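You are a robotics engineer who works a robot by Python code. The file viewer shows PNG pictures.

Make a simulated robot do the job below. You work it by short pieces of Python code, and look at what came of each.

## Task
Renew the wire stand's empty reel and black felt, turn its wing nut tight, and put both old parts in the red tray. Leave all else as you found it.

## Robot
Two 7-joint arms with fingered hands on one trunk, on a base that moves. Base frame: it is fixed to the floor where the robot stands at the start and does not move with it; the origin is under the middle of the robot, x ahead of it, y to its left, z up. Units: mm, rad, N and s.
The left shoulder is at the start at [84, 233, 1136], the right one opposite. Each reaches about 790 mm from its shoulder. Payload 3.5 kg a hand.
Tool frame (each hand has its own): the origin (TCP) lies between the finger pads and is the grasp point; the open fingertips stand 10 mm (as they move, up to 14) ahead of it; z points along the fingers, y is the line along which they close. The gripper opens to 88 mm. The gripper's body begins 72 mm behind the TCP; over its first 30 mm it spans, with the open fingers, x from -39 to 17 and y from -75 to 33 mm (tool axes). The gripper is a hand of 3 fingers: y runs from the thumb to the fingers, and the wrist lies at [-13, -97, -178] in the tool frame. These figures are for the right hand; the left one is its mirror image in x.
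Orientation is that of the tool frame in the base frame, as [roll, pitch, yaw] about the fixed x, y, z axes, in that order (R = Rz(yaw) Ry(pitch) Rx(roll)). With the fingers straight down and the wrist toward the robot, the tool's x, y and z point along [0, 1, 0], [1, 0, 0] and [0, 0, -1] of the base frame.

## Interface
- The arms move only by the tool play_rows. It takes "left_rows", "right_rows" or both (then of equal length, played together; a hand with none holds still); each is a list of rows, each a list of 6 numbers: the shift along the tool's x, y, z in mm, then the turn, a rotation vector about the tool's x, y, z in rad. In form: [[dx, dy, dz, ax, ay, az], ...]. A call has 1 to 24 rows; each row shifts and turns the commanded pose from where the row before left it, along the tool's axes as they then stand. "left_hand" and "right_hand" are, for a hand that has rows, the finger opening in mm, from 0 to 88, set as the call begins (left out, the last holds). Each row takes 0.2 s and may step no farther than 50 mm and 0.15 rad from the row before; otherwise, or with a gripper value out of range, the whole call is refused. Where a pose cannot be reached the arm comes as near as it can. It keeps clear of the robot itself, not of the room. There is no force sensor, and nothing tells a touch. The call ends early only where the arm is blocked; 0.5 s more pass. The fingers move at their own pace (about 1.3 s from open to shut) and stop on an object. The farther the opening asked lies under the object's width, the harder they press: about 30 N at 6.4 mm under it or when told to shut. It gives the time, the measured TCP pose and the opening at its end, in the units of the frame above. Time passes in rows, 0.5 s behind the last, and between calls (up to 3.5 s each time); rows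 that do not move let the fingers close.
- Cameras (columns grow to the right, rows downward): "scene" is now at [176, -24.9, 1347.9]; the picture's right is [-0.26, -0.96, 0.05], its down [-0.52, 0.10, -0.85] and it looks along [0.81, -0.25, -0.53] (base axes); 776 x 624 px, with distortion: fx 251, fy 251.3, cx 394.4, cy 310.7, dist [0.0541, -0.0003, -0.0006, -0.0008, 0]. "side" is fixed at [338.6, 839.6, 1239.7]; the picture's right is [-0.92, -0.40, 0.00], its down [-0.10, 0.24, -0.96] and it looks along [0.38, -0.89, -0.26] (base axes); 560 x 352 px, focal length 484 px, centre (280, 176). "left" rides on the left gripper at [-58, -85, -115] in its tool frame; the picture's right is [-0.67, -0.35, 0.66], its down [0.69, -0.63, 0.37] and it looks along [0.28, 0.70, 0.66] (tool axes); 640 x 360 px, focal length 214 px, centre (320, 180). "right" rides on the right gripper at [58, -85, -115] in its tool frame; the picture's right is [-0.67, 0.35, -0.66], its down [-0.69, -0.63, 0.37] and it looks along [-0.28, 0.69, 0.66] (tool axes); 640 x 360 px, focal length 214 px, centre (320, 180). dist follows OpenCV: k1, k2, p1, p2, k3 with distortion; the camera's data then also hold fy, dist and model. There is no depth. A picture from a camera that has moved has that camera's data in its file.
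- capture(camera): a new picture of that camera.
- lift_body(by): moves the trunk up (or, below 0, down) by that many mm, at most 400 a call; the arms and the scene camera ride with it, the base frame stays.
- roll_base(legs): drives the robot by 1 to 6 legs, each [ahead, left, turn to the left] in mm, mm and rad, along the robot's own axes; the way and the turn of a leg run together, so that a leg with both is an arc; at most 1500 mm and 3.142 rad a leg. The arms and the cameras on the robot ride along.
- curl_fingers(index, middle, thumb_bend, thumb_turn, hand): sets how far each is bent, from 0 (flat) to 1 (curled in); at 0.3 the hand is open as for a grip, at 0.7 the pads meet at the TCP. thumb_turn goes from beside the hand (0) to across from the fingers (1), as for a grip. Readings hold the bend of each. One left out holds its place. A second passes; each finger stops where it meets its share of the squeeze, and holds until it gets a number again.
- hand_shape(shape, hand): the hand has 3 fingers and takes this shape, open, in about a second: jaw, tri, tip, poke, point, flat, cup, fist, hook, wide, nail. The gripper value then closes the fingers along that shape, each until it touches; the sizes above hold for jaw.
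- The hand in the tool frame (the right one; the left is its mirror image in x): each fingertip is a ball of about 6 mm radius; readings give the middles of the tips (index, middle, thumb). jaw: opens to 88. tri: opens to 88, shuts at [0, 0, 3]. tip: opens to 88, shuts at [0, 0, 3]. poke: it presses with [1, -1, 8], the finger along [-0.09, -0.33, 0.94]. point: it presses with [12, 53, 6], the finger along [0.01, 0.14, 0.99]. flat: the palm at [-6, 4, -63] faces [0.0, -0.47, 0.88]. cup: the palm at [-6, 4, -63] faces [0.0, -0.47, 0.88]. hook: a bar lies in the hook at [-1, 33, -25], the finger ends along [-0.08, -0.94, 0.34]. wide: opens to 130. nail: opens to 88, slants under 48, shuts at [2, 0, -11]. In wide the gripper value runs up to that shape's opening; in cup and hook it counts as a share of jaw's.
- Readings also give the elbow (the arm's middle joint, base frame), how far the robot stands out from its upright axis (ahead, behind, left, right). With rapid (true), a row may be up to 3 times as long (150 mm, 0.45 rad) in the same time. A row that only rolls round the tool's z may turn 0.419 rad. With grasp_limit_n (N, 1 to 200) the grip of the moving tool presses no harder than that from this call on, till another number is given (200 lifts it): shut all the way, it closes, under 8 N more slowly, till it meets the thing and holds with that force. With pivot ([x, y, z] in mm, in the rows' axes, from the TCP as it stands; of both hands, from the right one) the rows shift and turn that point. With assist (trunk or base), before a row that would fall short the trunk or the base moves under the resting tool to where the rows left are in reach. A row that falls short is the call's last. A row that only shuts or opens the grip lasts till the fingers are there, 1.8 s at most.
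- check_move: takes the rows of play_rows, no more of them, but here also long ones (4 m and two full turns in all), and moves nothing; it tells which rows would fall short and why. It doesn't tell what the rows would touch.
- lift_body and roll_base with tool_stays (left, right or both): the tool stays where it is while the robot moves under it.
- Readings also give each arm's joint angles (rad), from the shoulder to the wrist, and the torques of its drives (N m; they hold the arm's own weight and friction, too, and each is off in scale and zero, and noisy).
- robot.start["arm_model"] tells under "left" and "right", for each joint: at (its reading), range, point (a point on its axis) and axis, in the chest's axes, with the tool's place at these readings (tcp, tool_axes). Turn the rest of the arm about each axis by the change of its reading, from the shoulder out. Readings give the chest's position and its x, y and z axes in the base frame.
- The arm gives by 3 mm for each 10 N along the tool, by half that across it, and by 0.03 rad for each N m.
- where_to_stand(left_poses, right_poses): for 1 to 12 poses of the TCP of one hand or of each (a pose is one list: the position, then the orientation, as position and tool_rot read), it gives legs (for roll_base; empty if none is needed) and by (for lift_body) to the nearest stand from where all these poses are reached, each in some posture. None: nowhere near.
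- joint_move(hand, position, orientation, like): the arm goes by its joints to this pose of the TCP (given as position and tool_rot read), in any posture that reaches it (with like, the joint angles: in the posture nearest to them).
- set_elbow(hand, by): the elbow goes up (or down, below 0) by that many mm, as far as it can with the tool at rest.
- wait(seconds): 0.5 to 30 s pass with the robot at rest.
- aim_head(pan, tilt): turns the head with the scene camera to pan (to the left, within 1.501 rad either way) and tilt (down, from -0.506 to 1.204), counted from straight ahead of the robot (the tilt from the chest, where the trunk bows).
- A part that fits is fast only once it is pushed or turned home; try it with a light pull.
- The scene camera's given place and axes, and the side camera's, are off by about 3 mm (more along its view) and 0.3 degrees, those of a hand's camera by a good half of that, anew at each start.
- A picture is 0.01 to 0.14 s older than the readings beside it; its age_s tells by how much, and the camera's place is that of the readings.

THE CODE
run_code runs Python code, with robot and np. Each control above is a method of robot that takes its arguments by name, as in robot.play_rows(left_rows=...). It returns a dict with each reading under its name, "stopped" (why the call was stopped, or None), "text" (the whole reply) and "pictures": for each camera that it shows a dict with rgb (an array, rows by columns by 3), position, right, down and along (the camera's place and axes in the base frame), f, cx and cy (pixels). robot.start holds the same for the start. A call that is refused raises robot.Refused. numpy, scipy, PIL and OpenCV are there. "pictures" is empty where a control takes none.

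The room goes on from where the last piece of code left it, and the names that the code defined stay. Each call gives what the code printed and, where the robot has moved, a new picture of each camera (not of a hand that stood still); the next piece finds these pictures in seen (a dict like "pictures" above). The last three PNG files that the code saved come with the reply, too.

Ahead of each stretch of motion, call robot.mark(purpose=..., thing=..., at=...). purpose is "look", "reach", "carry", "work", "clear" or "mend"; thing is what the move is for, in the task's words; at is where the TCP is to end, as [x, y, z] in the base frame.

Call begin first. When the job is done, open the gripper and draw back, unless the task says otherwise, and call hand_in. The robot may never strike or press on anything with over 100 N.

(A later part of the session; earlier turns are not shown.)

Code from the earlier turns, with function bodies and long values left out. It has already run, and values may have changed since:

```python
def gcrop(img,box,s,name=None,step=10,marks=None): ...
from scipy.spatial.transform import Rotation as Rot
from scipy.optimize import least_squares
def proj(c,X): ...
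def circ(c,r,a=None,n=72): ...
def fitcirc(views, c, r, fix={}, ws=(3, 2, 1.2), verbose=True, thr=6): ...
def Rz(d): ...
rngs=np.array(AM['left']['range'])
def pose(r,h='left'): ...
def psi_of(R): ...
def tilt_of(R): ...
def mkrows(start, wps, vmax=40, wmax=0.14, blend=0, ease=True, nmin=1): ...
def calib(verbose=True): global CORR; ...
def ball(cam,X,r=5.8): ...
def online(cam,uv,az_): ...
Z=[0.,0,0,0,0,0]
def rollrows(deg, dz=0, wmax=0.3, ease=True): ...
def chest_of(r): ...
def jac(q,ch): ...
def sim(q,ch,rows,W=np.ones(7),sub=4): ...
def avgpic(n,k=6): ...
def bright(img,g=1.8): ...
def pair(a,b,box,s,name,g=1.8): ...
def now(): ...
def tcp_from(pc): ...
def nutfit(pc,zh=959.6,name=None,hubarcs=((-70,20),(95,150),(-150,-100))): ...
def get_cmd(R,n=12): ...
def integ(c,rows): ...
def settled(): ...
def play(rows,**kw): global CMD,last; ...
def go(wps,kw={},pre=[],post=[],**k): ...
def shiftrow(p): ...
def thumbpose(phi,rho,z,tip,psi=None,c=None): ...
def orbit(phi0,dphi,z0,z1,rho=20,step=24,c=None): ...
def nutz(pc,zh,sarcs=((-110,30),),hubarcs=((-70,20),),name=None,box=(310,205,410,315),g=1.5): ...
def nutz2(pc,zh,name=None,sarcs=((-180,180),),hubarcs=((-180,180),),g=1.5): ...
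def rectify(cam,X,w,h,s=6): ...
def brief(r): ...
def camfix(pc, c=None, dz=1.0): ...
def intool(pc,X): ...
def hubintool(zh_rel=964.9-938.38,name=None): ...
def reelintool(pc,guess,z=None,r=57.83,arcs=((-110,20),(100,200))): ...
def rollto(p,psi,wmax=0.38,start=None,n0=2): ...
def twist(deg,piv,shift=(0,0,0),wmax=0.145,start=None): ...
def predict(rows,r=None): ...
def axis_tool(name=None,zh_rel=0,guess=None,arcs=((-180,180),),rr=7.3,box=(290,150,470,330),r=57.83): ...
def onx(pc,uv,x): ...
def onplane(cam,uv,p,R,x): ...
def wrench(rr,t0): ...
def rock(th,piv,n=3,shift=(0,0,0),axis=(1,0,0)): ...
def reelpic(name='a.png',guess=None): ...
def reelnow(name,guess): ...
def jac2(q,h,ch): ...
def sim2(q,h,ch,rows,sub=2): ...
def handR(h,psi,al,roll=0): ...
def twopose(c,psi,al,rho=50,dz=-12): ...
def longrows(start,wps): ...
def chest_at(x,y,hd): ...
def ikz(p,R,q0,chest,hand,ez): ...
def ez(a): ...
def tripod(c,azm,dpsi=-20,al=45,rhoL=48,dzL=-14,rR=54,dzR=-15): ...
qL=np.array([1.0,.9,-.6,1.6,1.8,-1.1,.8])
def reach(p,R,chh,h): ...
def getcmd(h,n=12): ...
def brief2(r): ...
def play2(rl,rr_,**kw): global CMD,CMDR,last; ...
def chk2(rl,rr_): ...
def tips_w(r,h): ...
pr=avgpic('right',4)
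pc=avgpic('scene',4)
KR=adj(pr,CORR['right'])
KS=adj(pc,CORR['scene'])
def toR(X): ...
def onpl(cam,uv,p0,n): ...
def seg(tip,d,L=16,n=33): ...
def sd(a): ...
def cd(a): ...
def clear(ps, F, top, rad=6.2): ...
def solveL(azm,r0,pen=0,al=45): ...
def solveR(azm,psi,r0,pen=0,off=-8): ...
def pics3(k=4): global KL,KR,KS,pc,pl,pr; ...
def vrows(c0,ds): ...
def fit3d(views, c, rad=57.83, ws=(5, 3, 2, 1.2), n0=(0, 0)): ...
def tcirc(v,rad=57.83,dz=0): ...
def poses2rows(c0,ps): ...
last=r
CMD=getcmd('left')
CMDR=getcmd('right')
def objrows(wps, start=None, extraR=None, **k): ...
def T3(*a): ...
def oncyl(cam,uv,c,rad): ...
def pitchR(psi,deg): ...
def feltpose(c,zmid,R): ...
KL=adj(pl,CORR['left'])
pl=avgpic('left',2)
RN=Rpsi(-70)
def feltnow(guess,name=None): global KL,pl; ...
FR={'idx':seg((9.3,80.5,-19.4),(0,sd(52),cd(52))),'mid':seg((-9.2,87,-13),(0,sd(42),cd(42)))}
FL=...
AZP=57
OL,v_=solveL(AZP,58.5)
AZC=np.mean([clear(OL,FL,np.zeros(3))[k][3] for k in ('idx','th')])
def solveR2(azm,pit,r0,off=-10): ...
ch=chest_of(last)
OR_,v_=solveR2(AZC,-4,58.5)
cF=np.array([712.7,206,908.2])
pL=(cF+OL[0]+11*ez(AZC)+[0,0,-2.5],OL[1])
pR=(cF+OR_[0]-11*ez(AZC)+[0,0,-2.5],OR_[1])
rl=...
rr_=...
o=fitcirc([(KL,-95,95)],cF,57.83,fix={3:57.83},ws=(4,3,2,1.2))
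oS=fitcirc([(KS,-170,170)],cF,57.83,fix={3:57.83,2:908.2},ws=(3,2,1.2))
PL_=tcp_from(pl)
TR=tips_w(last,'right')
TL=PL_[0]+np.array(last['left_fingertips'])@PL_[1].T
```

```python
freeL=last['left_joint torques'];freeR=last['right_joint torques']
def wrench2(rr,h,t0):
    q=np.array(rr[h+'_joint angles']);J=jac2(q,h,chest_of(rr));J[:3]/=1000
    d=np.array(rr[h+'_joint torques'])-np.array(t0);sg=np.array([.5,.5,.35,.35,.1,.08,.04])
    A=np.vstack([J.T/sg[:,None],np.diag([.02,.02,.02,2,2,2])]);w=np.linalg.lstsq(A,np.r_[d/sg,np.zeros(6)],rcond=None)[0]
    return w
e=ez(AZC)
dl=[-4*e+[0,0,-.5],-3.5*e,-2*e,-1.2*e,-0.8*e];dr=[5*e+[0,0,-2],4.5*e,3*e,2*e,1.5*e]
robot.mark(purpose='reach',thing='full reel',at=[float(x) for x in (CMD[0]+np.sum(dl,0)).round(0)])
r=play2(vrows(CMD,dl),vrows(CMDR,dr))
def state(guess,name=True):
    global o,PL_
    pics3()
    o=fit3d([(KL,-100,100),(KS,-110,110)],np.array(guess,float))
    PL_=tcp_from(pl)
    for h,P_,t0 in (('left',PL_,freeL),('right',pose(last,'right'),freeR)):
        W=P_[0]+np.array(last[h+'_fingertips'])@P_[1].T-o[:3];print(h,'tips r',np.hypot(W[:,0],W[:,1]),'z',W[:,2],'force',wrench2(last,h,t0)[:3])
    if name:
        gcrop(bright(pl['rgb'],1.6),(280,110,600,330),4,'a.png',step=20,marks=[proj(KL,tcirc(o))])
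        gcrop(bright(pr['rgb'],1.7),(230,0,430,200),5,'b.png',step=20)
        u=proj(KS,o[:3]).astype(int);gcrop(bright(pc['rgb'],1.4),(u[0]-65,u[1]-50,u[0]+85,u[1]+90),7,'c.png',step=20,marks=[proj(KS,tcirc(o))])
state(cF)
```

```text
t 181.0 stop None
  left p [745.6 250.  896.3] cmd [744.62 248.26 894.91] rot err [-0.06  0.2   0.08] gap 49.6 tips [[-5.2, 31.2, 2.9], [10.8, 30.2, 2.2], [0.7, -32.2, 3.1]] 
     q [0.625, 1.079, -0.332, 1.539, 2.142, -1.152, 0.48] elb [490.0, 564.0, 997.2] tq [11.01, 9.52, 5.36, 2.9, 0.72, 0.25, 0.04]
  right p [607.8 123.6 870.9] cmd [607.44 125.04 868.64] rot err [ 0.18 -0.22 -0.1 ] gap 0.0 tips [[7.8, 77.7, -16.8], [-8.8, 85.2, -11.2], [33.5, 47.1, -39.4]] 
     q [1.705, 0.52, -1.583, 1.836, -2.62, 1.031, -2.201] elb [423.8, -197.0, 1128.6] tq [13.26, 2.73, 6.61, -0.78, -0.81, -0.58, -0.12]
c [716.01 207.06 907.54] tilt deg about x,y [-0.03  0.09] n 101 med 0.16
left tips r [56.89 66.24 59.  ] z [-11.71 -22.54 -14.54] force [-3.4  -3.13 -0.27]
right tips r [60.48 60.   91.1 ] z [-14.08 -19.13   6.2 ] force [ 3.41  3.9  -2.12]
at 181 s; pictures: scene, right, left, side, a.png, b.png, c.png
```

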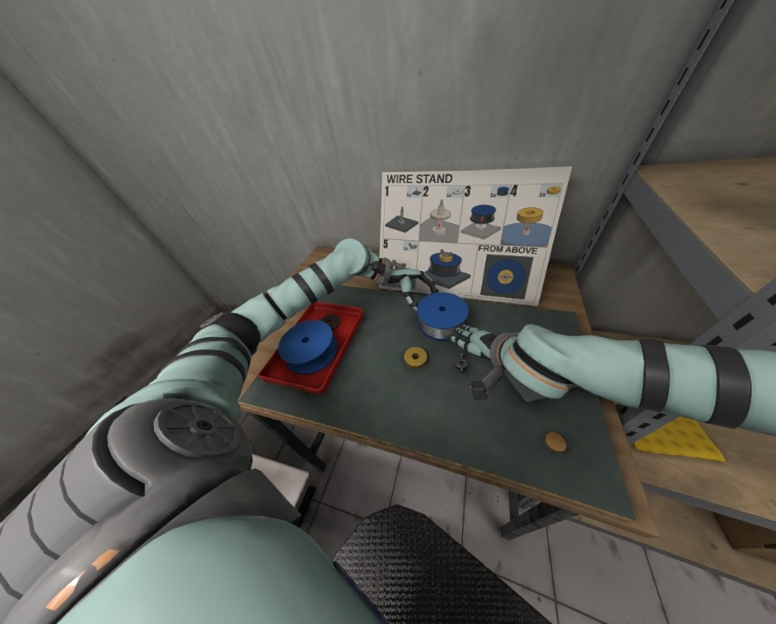

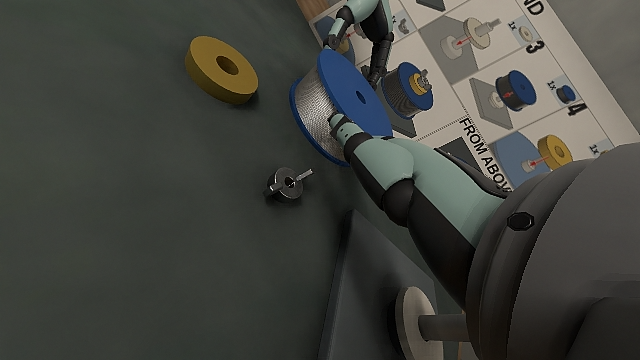

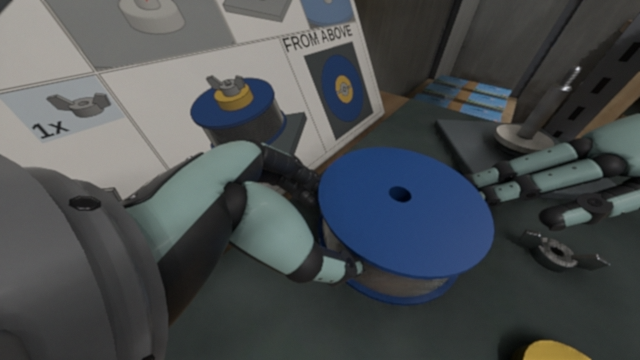

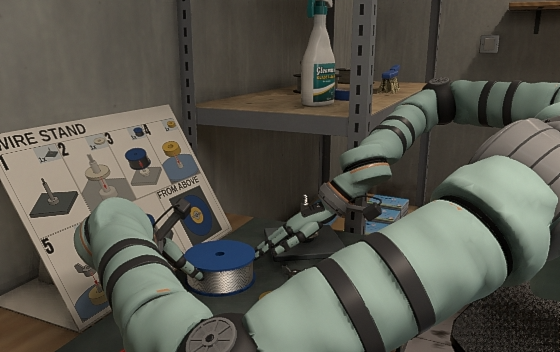

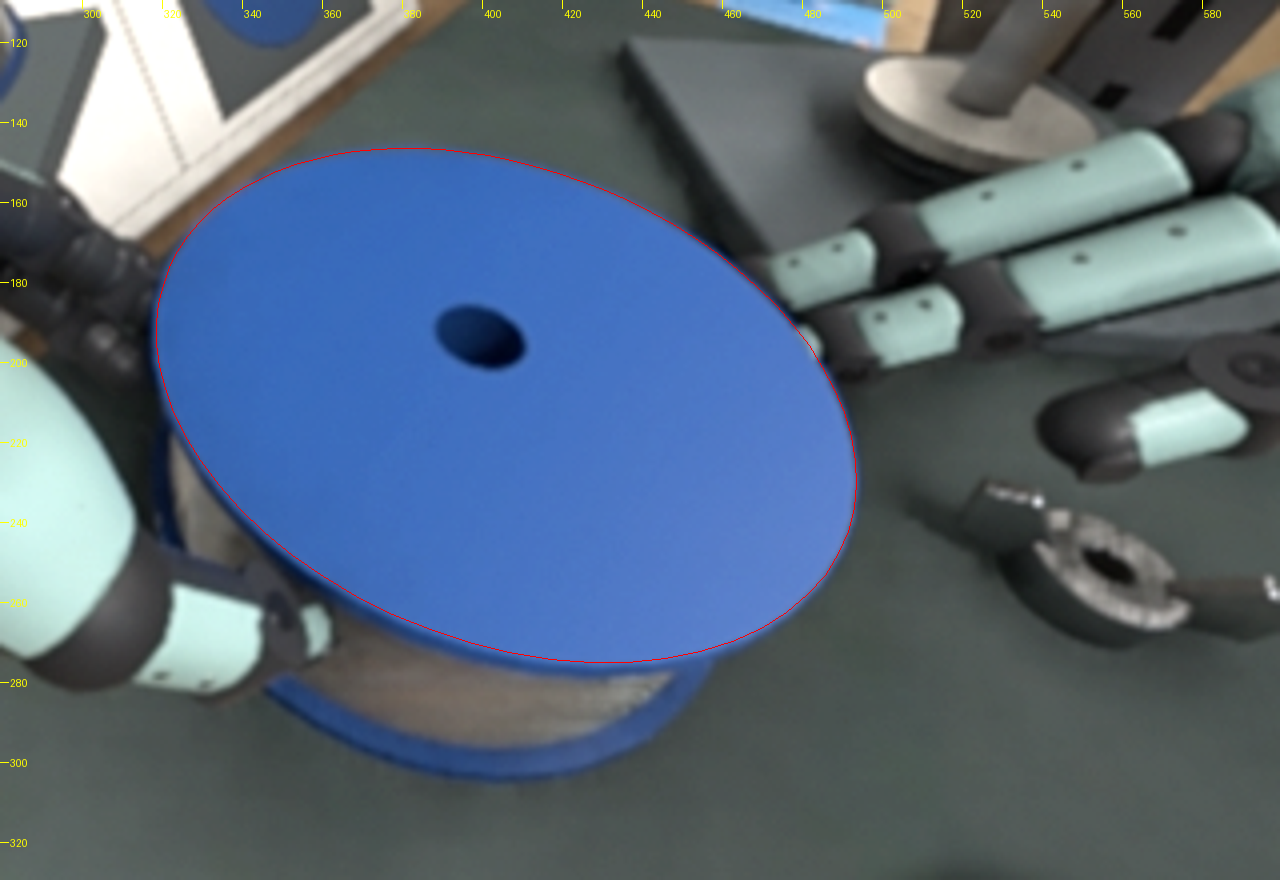

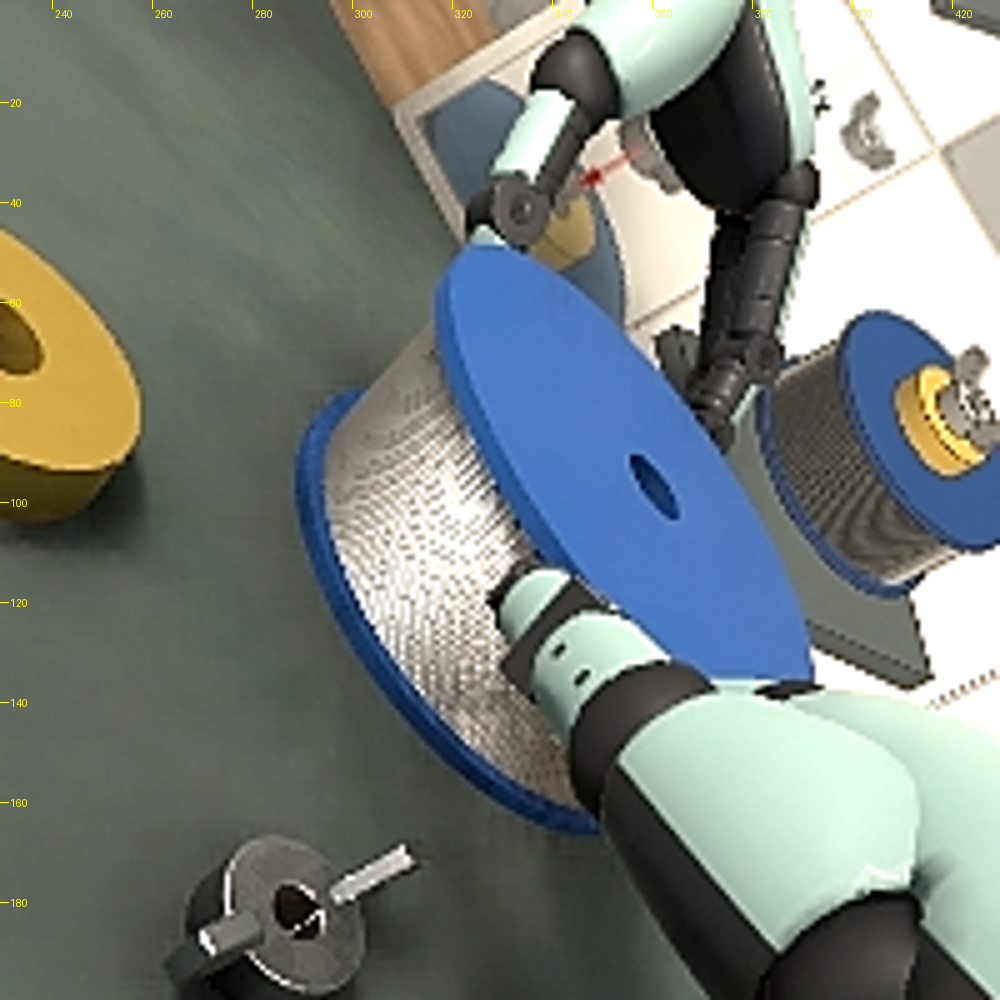

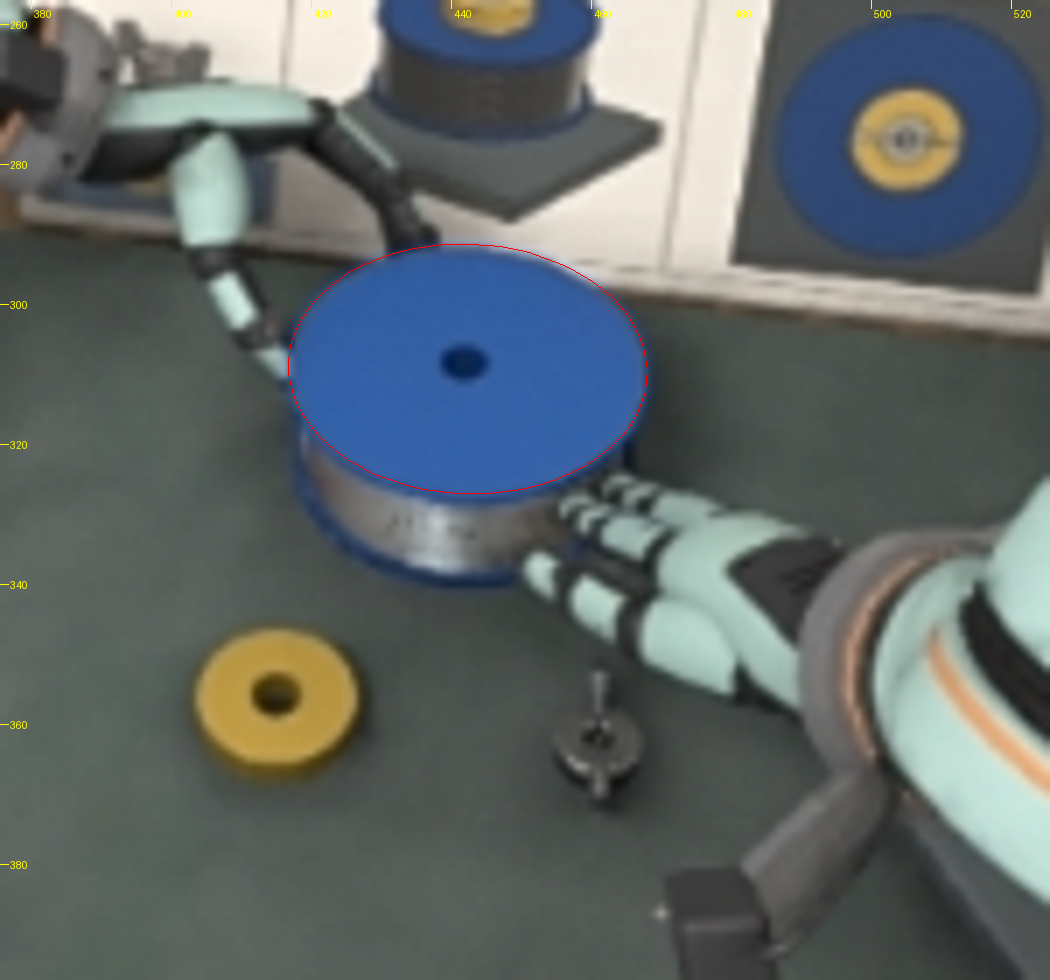

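```python
dl=[-.5*e+[0,0,1.5],[0,0,2.5],[0,0,3],[0,0,3.5],[0,0,3.5]];dr=[1.5*e+[0,0,2],.5*e+[0,0,3],[0,0,3.5],[0,0,3.5],[0,0,3.5]]
robot.mark(purpose='carry',thing='full reel',at=[float(x) for x in (CMD[0]+np.sum(dl,0)).round(0)])
r=play2(vrows(CMD,dl),vrows(CMDR,dr))
state(o[:3]+[0,0,11])
```

```text
t 182.5 stop None
  left p [745.8 250.5 907.6] cmd [744.32 247.86 908.91] rot err [0.24 0.26 0.16] gap 50.5 tips [[-4.6, 32.9, 2.9], [10.8, 30.2, 2.2], [1.2, -32.6, 1.7]] 
     q [0.634, 1.107, -0.328, 1.566, 2.149, -1.157, 0.515] elb [491.9, 564.6, 1003.3] tq [14.71, 8.1, 7.57, 5.23, 2.14, 1.12, 0.22]
  right p [606.4 124.4 881.2] cmd [608.64 126.64 884.14] rot err [-0.43  0.82 -0.38] gap 80.4 tips [[10.3, 79.9, -21.1], [-9.3, 89.3, -18.8], [33.5, 47.1, -39.4]] 
     q [1.74, 0.527, -1.574, 1.845, -2.564, 1.051, -2.222] elb [423.0, -196.7, 1140.9] tq [17.6, 3.66, 10.3, -1.85, -1.7, -1.76, -0.08]
c [717.07 209.9  914.78] tilt deg about x,y [ 0.08 -0.81] n 99 med 0.14
left tips r [57.4  65.45 60.12] z [ -7.7  -17.99  -9.02] force [-4.71 -7.27  6.34]
right tips r [60.74 60.16 93.07] z [ -8.23 -10.02   8.29] force [7.75 5.55 5.69]
at 183 s; pictures: scene, right, left, side, a.png, b.png, c.png
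```

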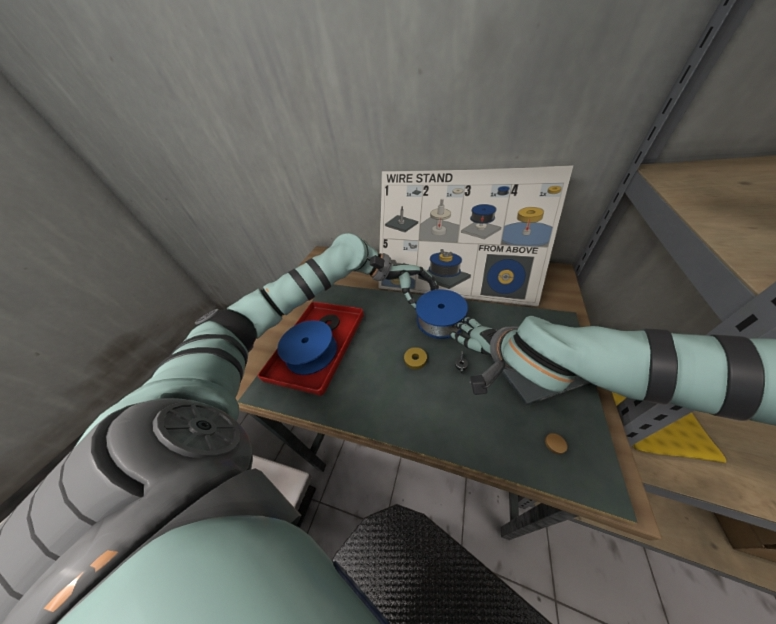

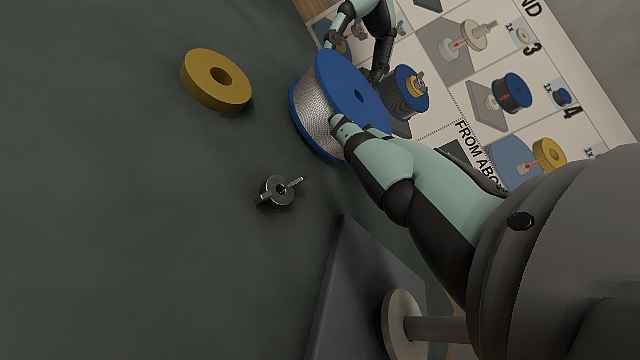

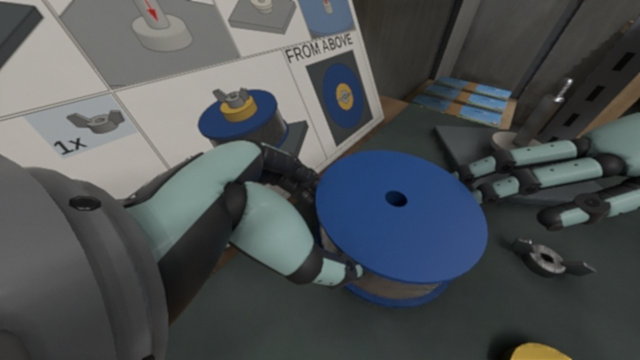

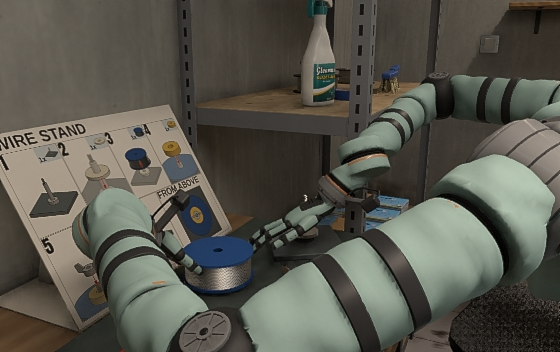

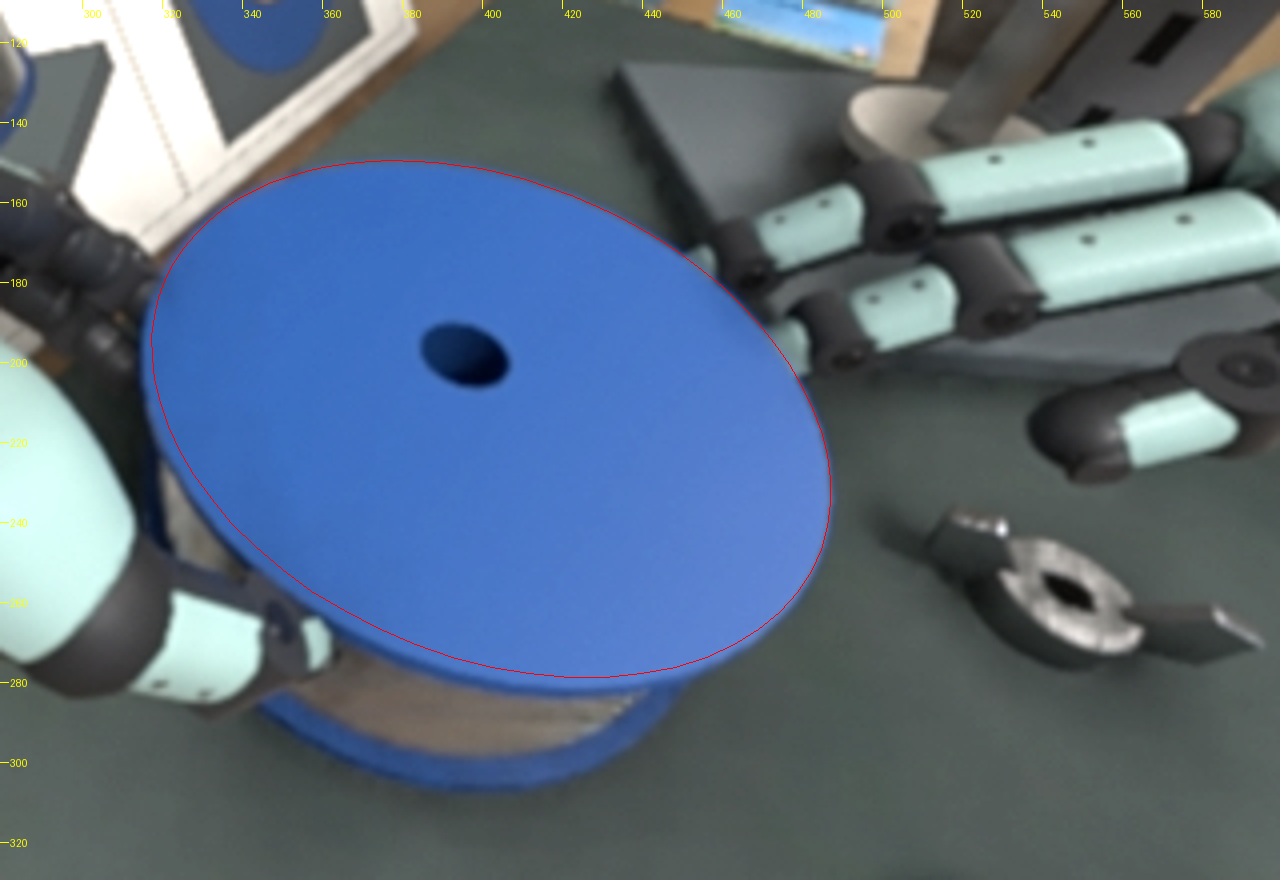

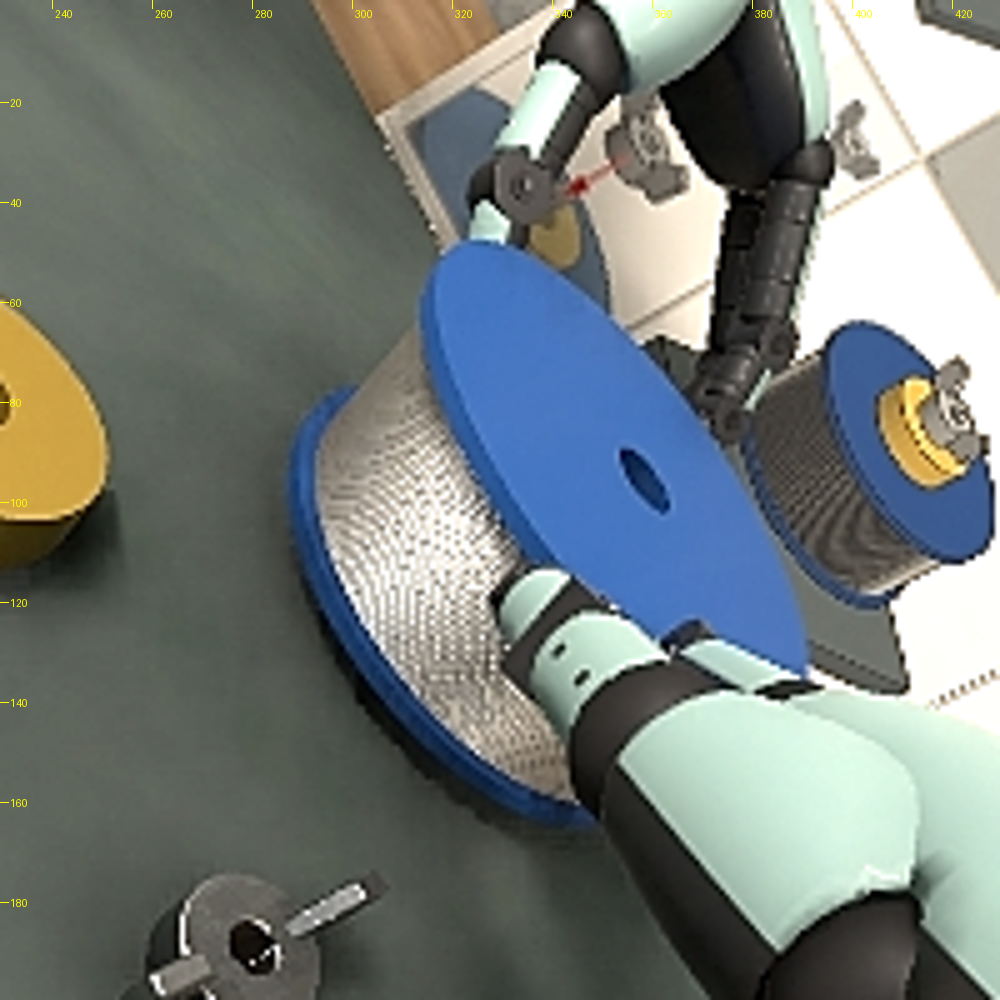

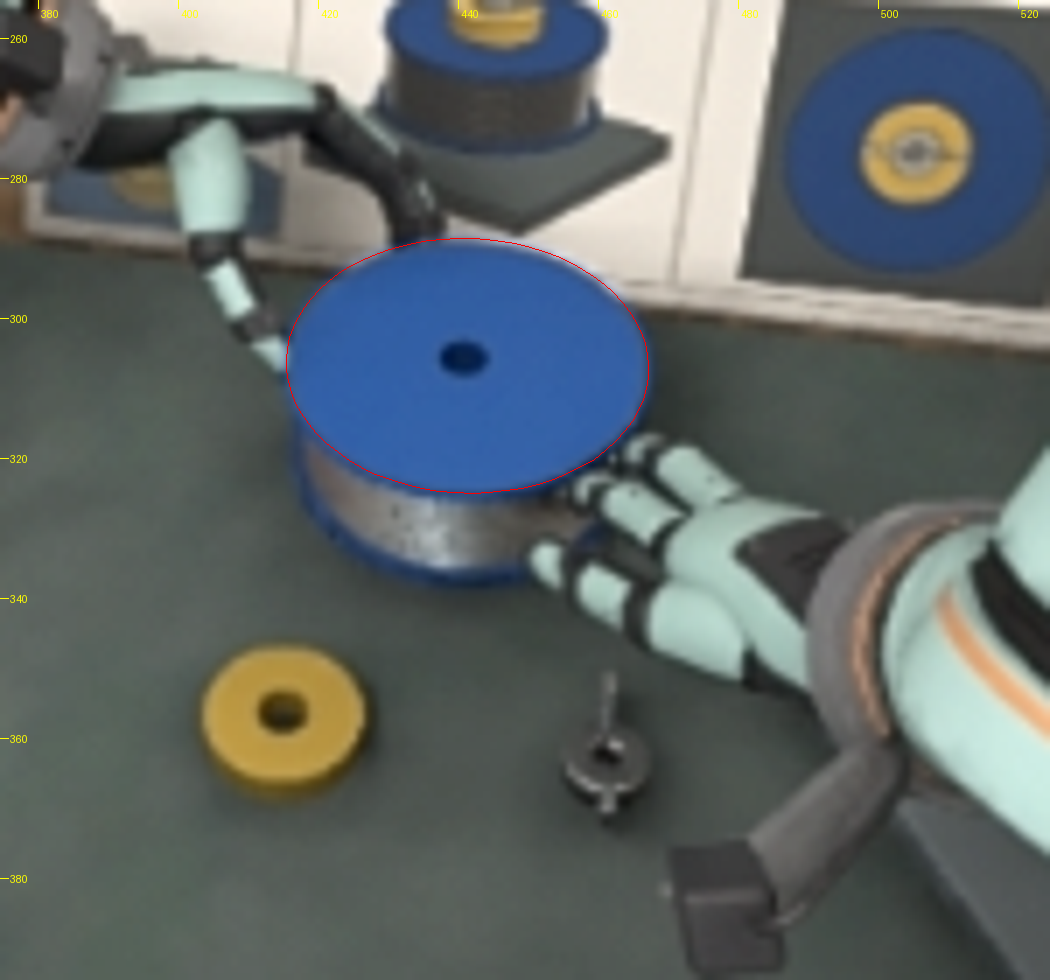

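```python
dl=[-1*e+[0,0,1],-1*e+[0,0,2],[0,0,3],[0,0,3]];dr=[1*e+[0,0,1],1*e+[0,0,2],[0,0,3],[0,0,3]]
r=play2(vrows(CMD,dl),vrows(CMDR,dr))
state(o[:3]+[0,0,9])
```

```text
t 184.0 stop None
  left p [745.1 250.2 916. ] cmd [743.12 246.26 917.91] rot err [0.3  0.36 0.22] gap 50.0 tips [[-1.8, 34.1, 3.2], [10.6, 28.2, 2.5], [4.4, -30.9, 2.3]] 
     q [0.642, 1.122, -0.326, 1.581, 2.154, -1.161, 0.539] elb [496.4, 570.3, 1008.7] tq [14.65, 6.86, 7.5, 5.89, 2.59, 1.12, 0.17]
  right p [609.3 126.1 890.6] cmd [609.84 128.23 893.14] rot err [-0.53  0.9  -0.73] gap 0.0 tips [[8.9, 78.8, -18.8], [-9.9, 87.8, -14.9], [33.5, 47.1, -39.4]] 
     q [1.759, 0.529, -1.567, 1.847, -2.543, 1.061, -2.227] elb [426.0, -194.0, 1148.7] tq [17.57, 2.63, 11.22, -1.81, -1.94, -2.22, -0.15]
c [717.76 210.85 921.73] tilt deg about x,y [-1.49 -1.  ] n 101 med 0.14
left tips r [56.65 61.07 57.97] z [ -8.23 -16.32 -10.13] force [-6.1  -8.41  6.11]
right tips r [59.94 60.2  90.44] z [ -8.3  -11.71  10.62] force [9.06 8.47 5.59]
at 184 s; pictures: scene, right, left, side, a.png, b.png, c.png
```

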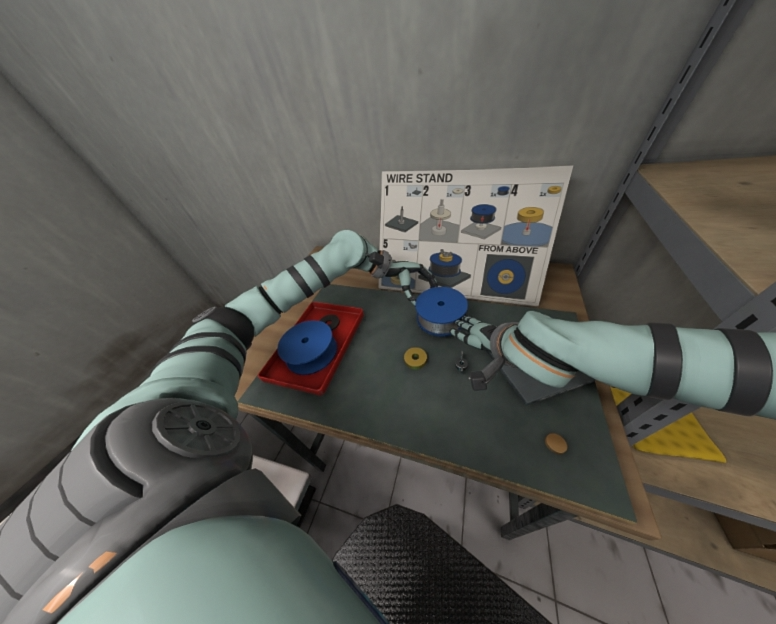

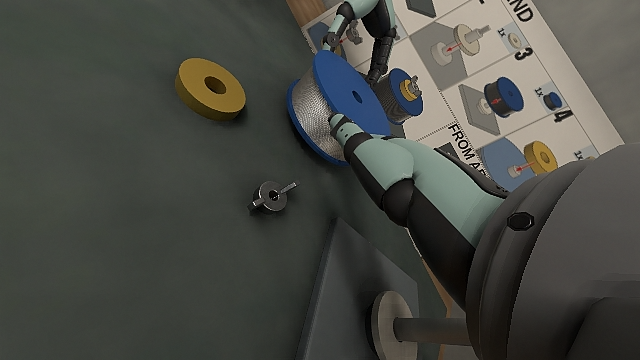

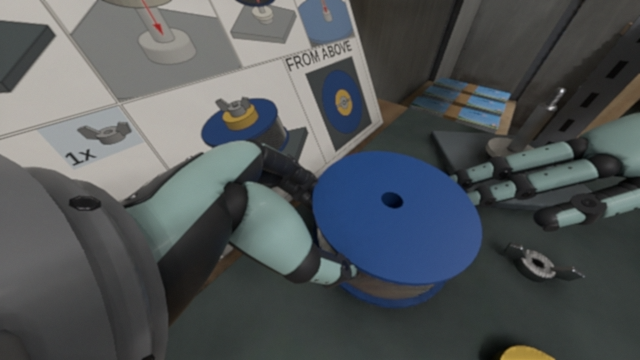

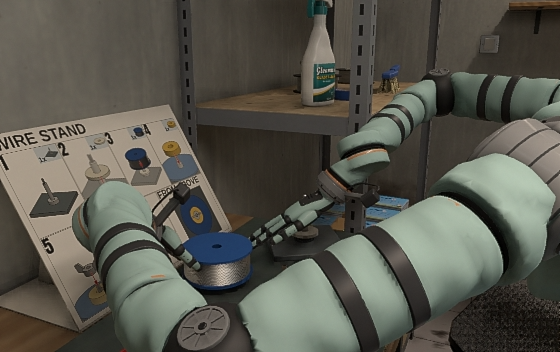

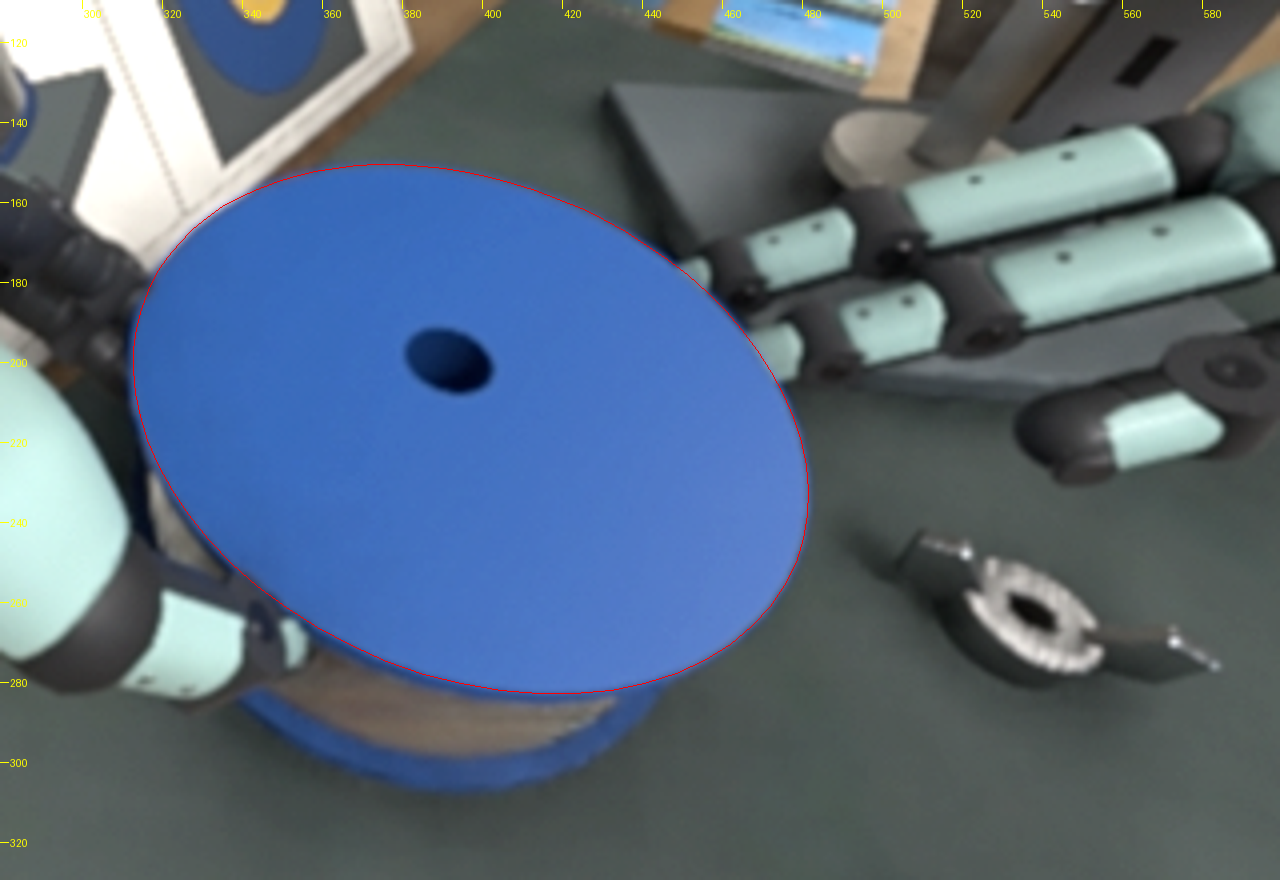

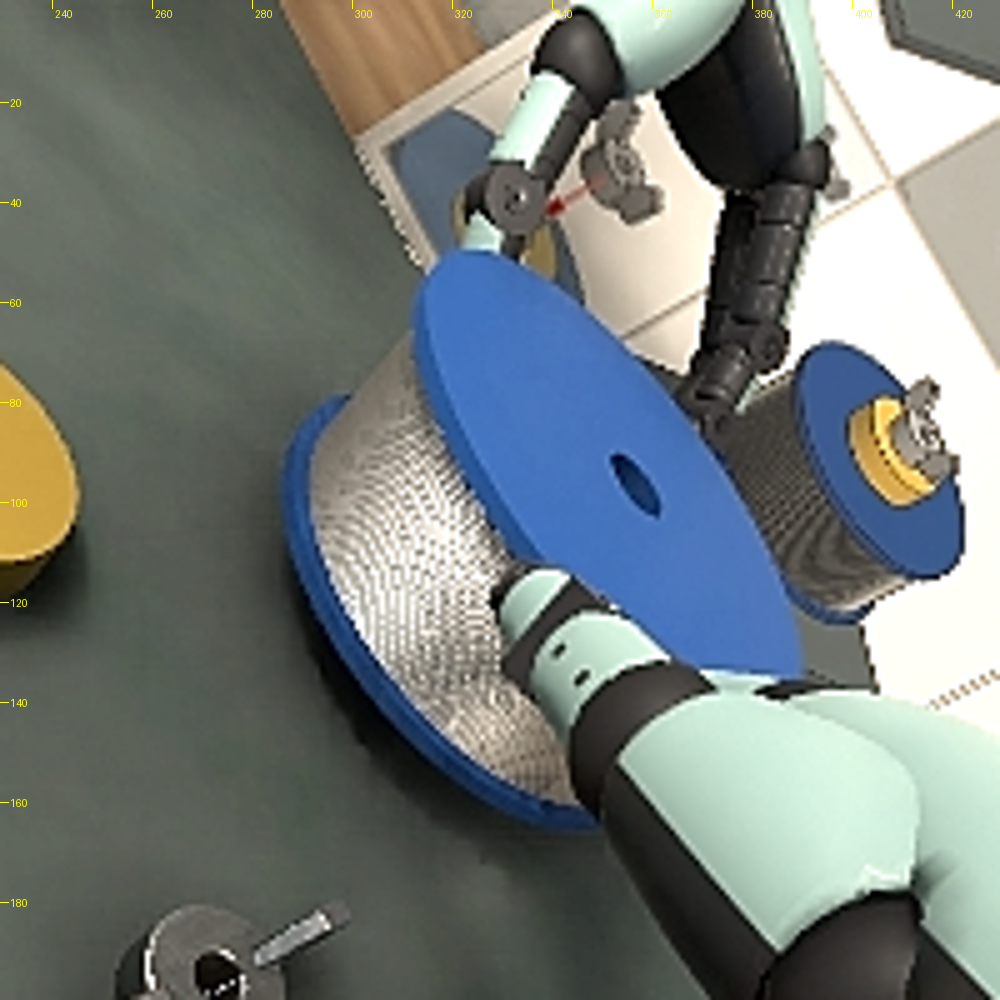

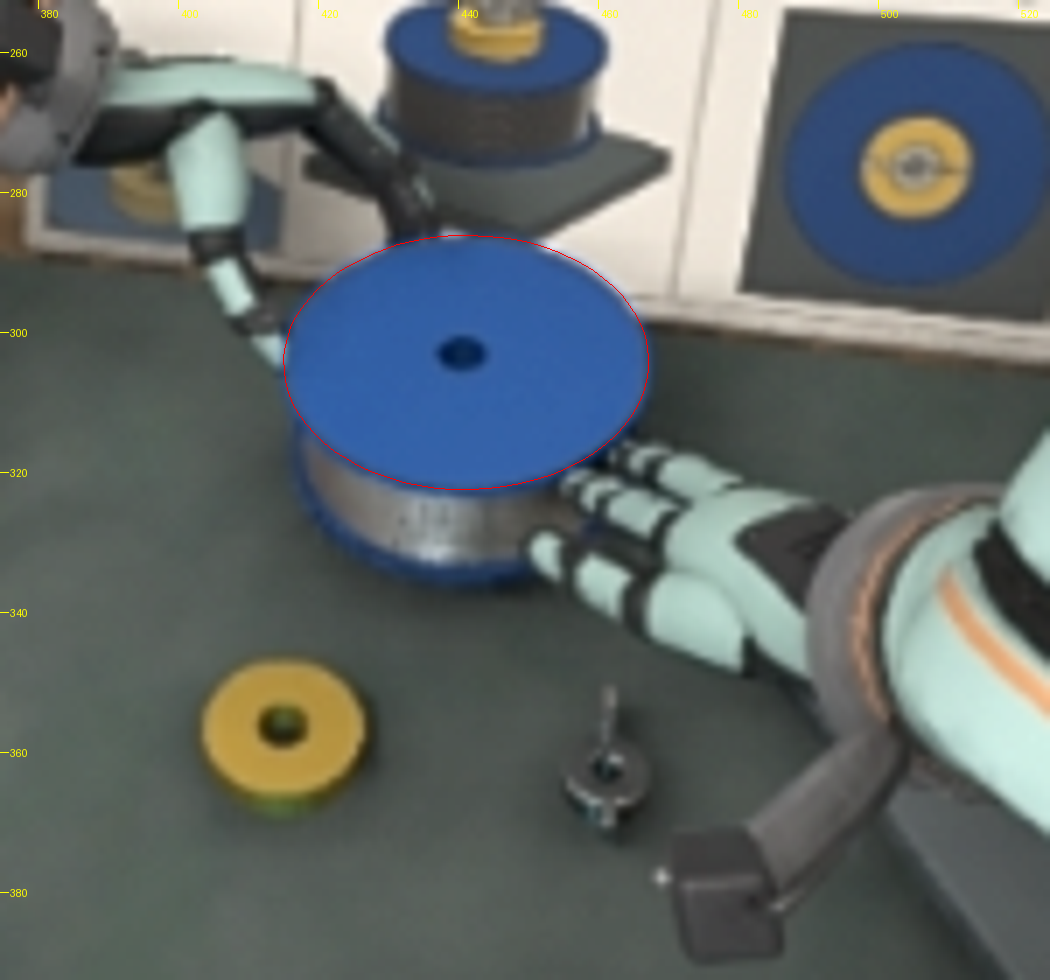

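```python
VT=o.copy();UL=(CMD[0]-VT[:3],CMD[1].copy());UR=(CMDR[0]-VT[:3],CMDR[1].copy())
def objrows2(wps,**k):
    s=(VT[:3].copy(),np.eye(3));rows,_=mkrows(s,wps,**k);ps=[integ(s,rows[:i+1]) for i in range(len(rows))]
    print(np.array([p for p,R in ps]).round().T)
    return poses2rows(CMD,[(p+R@UL[0],R@UL[1]) for p,R in ps]),poses2rows(CMDR,[(p+R@UR[0],R@UR[1]) for p,R in ps])
LV=Rot.from_rotvec(np.radians([0.9,0.7,0])).as_matrix()
rl,rr_=objrows2([(np.array([712,195,965.]),Rz(0)@LV,1.3),(np.array([685,125,1020.]),Rz(-2)@LV),(np.array([655,55,1028.]),Rz(-5)@LV),(np.array([639.3,16,1024.]),Rz(-6)@LV,1.4)],vmax=17,wmax=.03,blend=1.8)
chk2(rl,rr_)
robot.mark(purpose='carry',thing='full reel',at=[float(x) for x in integ(CMD,rl)[0].round(0)])
r=play2(rl,rr_)
state((639.3,16,1023))
```

```text
[[ 717.  715.  714.  711.  708.  704.  699.  695.  690.  684.  679.  673.  666.  661.  655.  650.  646.  641.  639.]
 [ 209.  205.  200.  193.  184.  174.  162.  150.  137.  124.  111.   96.   82.   68.   55.   43.   32.   21.   16.]
 [ 927.  939.  950.  961.  972.  982.  991. 1001. 1009. 1016. 1020. 1023. 1025. 1026. 1027. 1026. 1026. 1025. 1024.]]
19 rows every row is in reach
left fingertips at the last pose, as now bent (base frame): [[693.0, 25.0, 1018.0], [693.0, 35.0, 1010.0], [646.0, 70.0, 1017.0]]
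right fingertips at the last pose, as now bent (base frame): [[593.0, -17.0, 1021.0], [607.0, -32.0, 1017.0], [552.0, -7.0, 1040.0]]
left elbow z [1012. 1018. 1025. 1031. 1035. 1040. 1043. 1047. 1051. 1053. 1054. 1055. 1054. 1054. 1053. 1053. 1052. 1051. 1050.] end [ 575.  464. 1050.] [ 1.15  0.92 -0.65  1.78  1.84 -1.18  1.19] marg [1.8  1.32 1.91 0.73 0.71 1.67 1.81]
right elbow z [1152. 1160. 1167. 1175. 1182. 1189. 1196. 1203. 1209. 1214. 1217. 1219. 1221. 1222. 1223. 1223. 1222. 1222. 1221.] end [ 266. -341. 1221.] [ 1.82  1.31 -1.47  2.35 -2.2   1.03 -2.45] marg [1.09 0.94 1.01 0.16 0.34 1.77 0.55]
t 188.3 stop None
  left p [ 672.    50.3 1017.2] cmd [ 668.18   48.63 1020.43] rot err [ 0.24 -0.07  0.49] gap 50.7 tips [[-2.8, 33.6, 3.4], [9.1, 28.9, 2.6], [8.2, -31.1, 1.7]] 
     q [1.155, 0.934, -0.658, 1.78, 1.836, -1.162, 1.183] elb [571.8, 466.9, 1054.3] tq [18.77, 0.7, 8.56, 5.93, 2.36, 2.67, 0.31]
  right p [521.9 -57.9 991.9] cmd [523.03 -54.4  995.44] rot err [ 0.13  0.83 -0.49] gap 0.0 tips [[10.9, 80.7, -19.2], [-9.0, 88.8, -16.5], [33.5, 47.1, -39.4]] 
     q [1.817, 1.307, -1.468, 2.347, -2.196, 1.014, -2.449] elb [261.6, -346.2, 1220.7] tq [14.55, 1.17, 9.41, -3.49, -1.56, -2.48, -0.06]
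c [ 641.33   17.38 1022.77] tilt deg about x,y [-1.71 -1.62] n 104 med 0.34
left tips r [55.17 59.46 57.87] z [ -6.31 -13.86 -10.1 ] force [ -5.19 -22.12   9.92]
right tips r [61.33 62.51 93.84] z [-7.09 -9.89 11.89] force [16.58  8.5  -0.52]
at 188 s; pictures: scene, right, left, side, a.png, b.png, c.png
```

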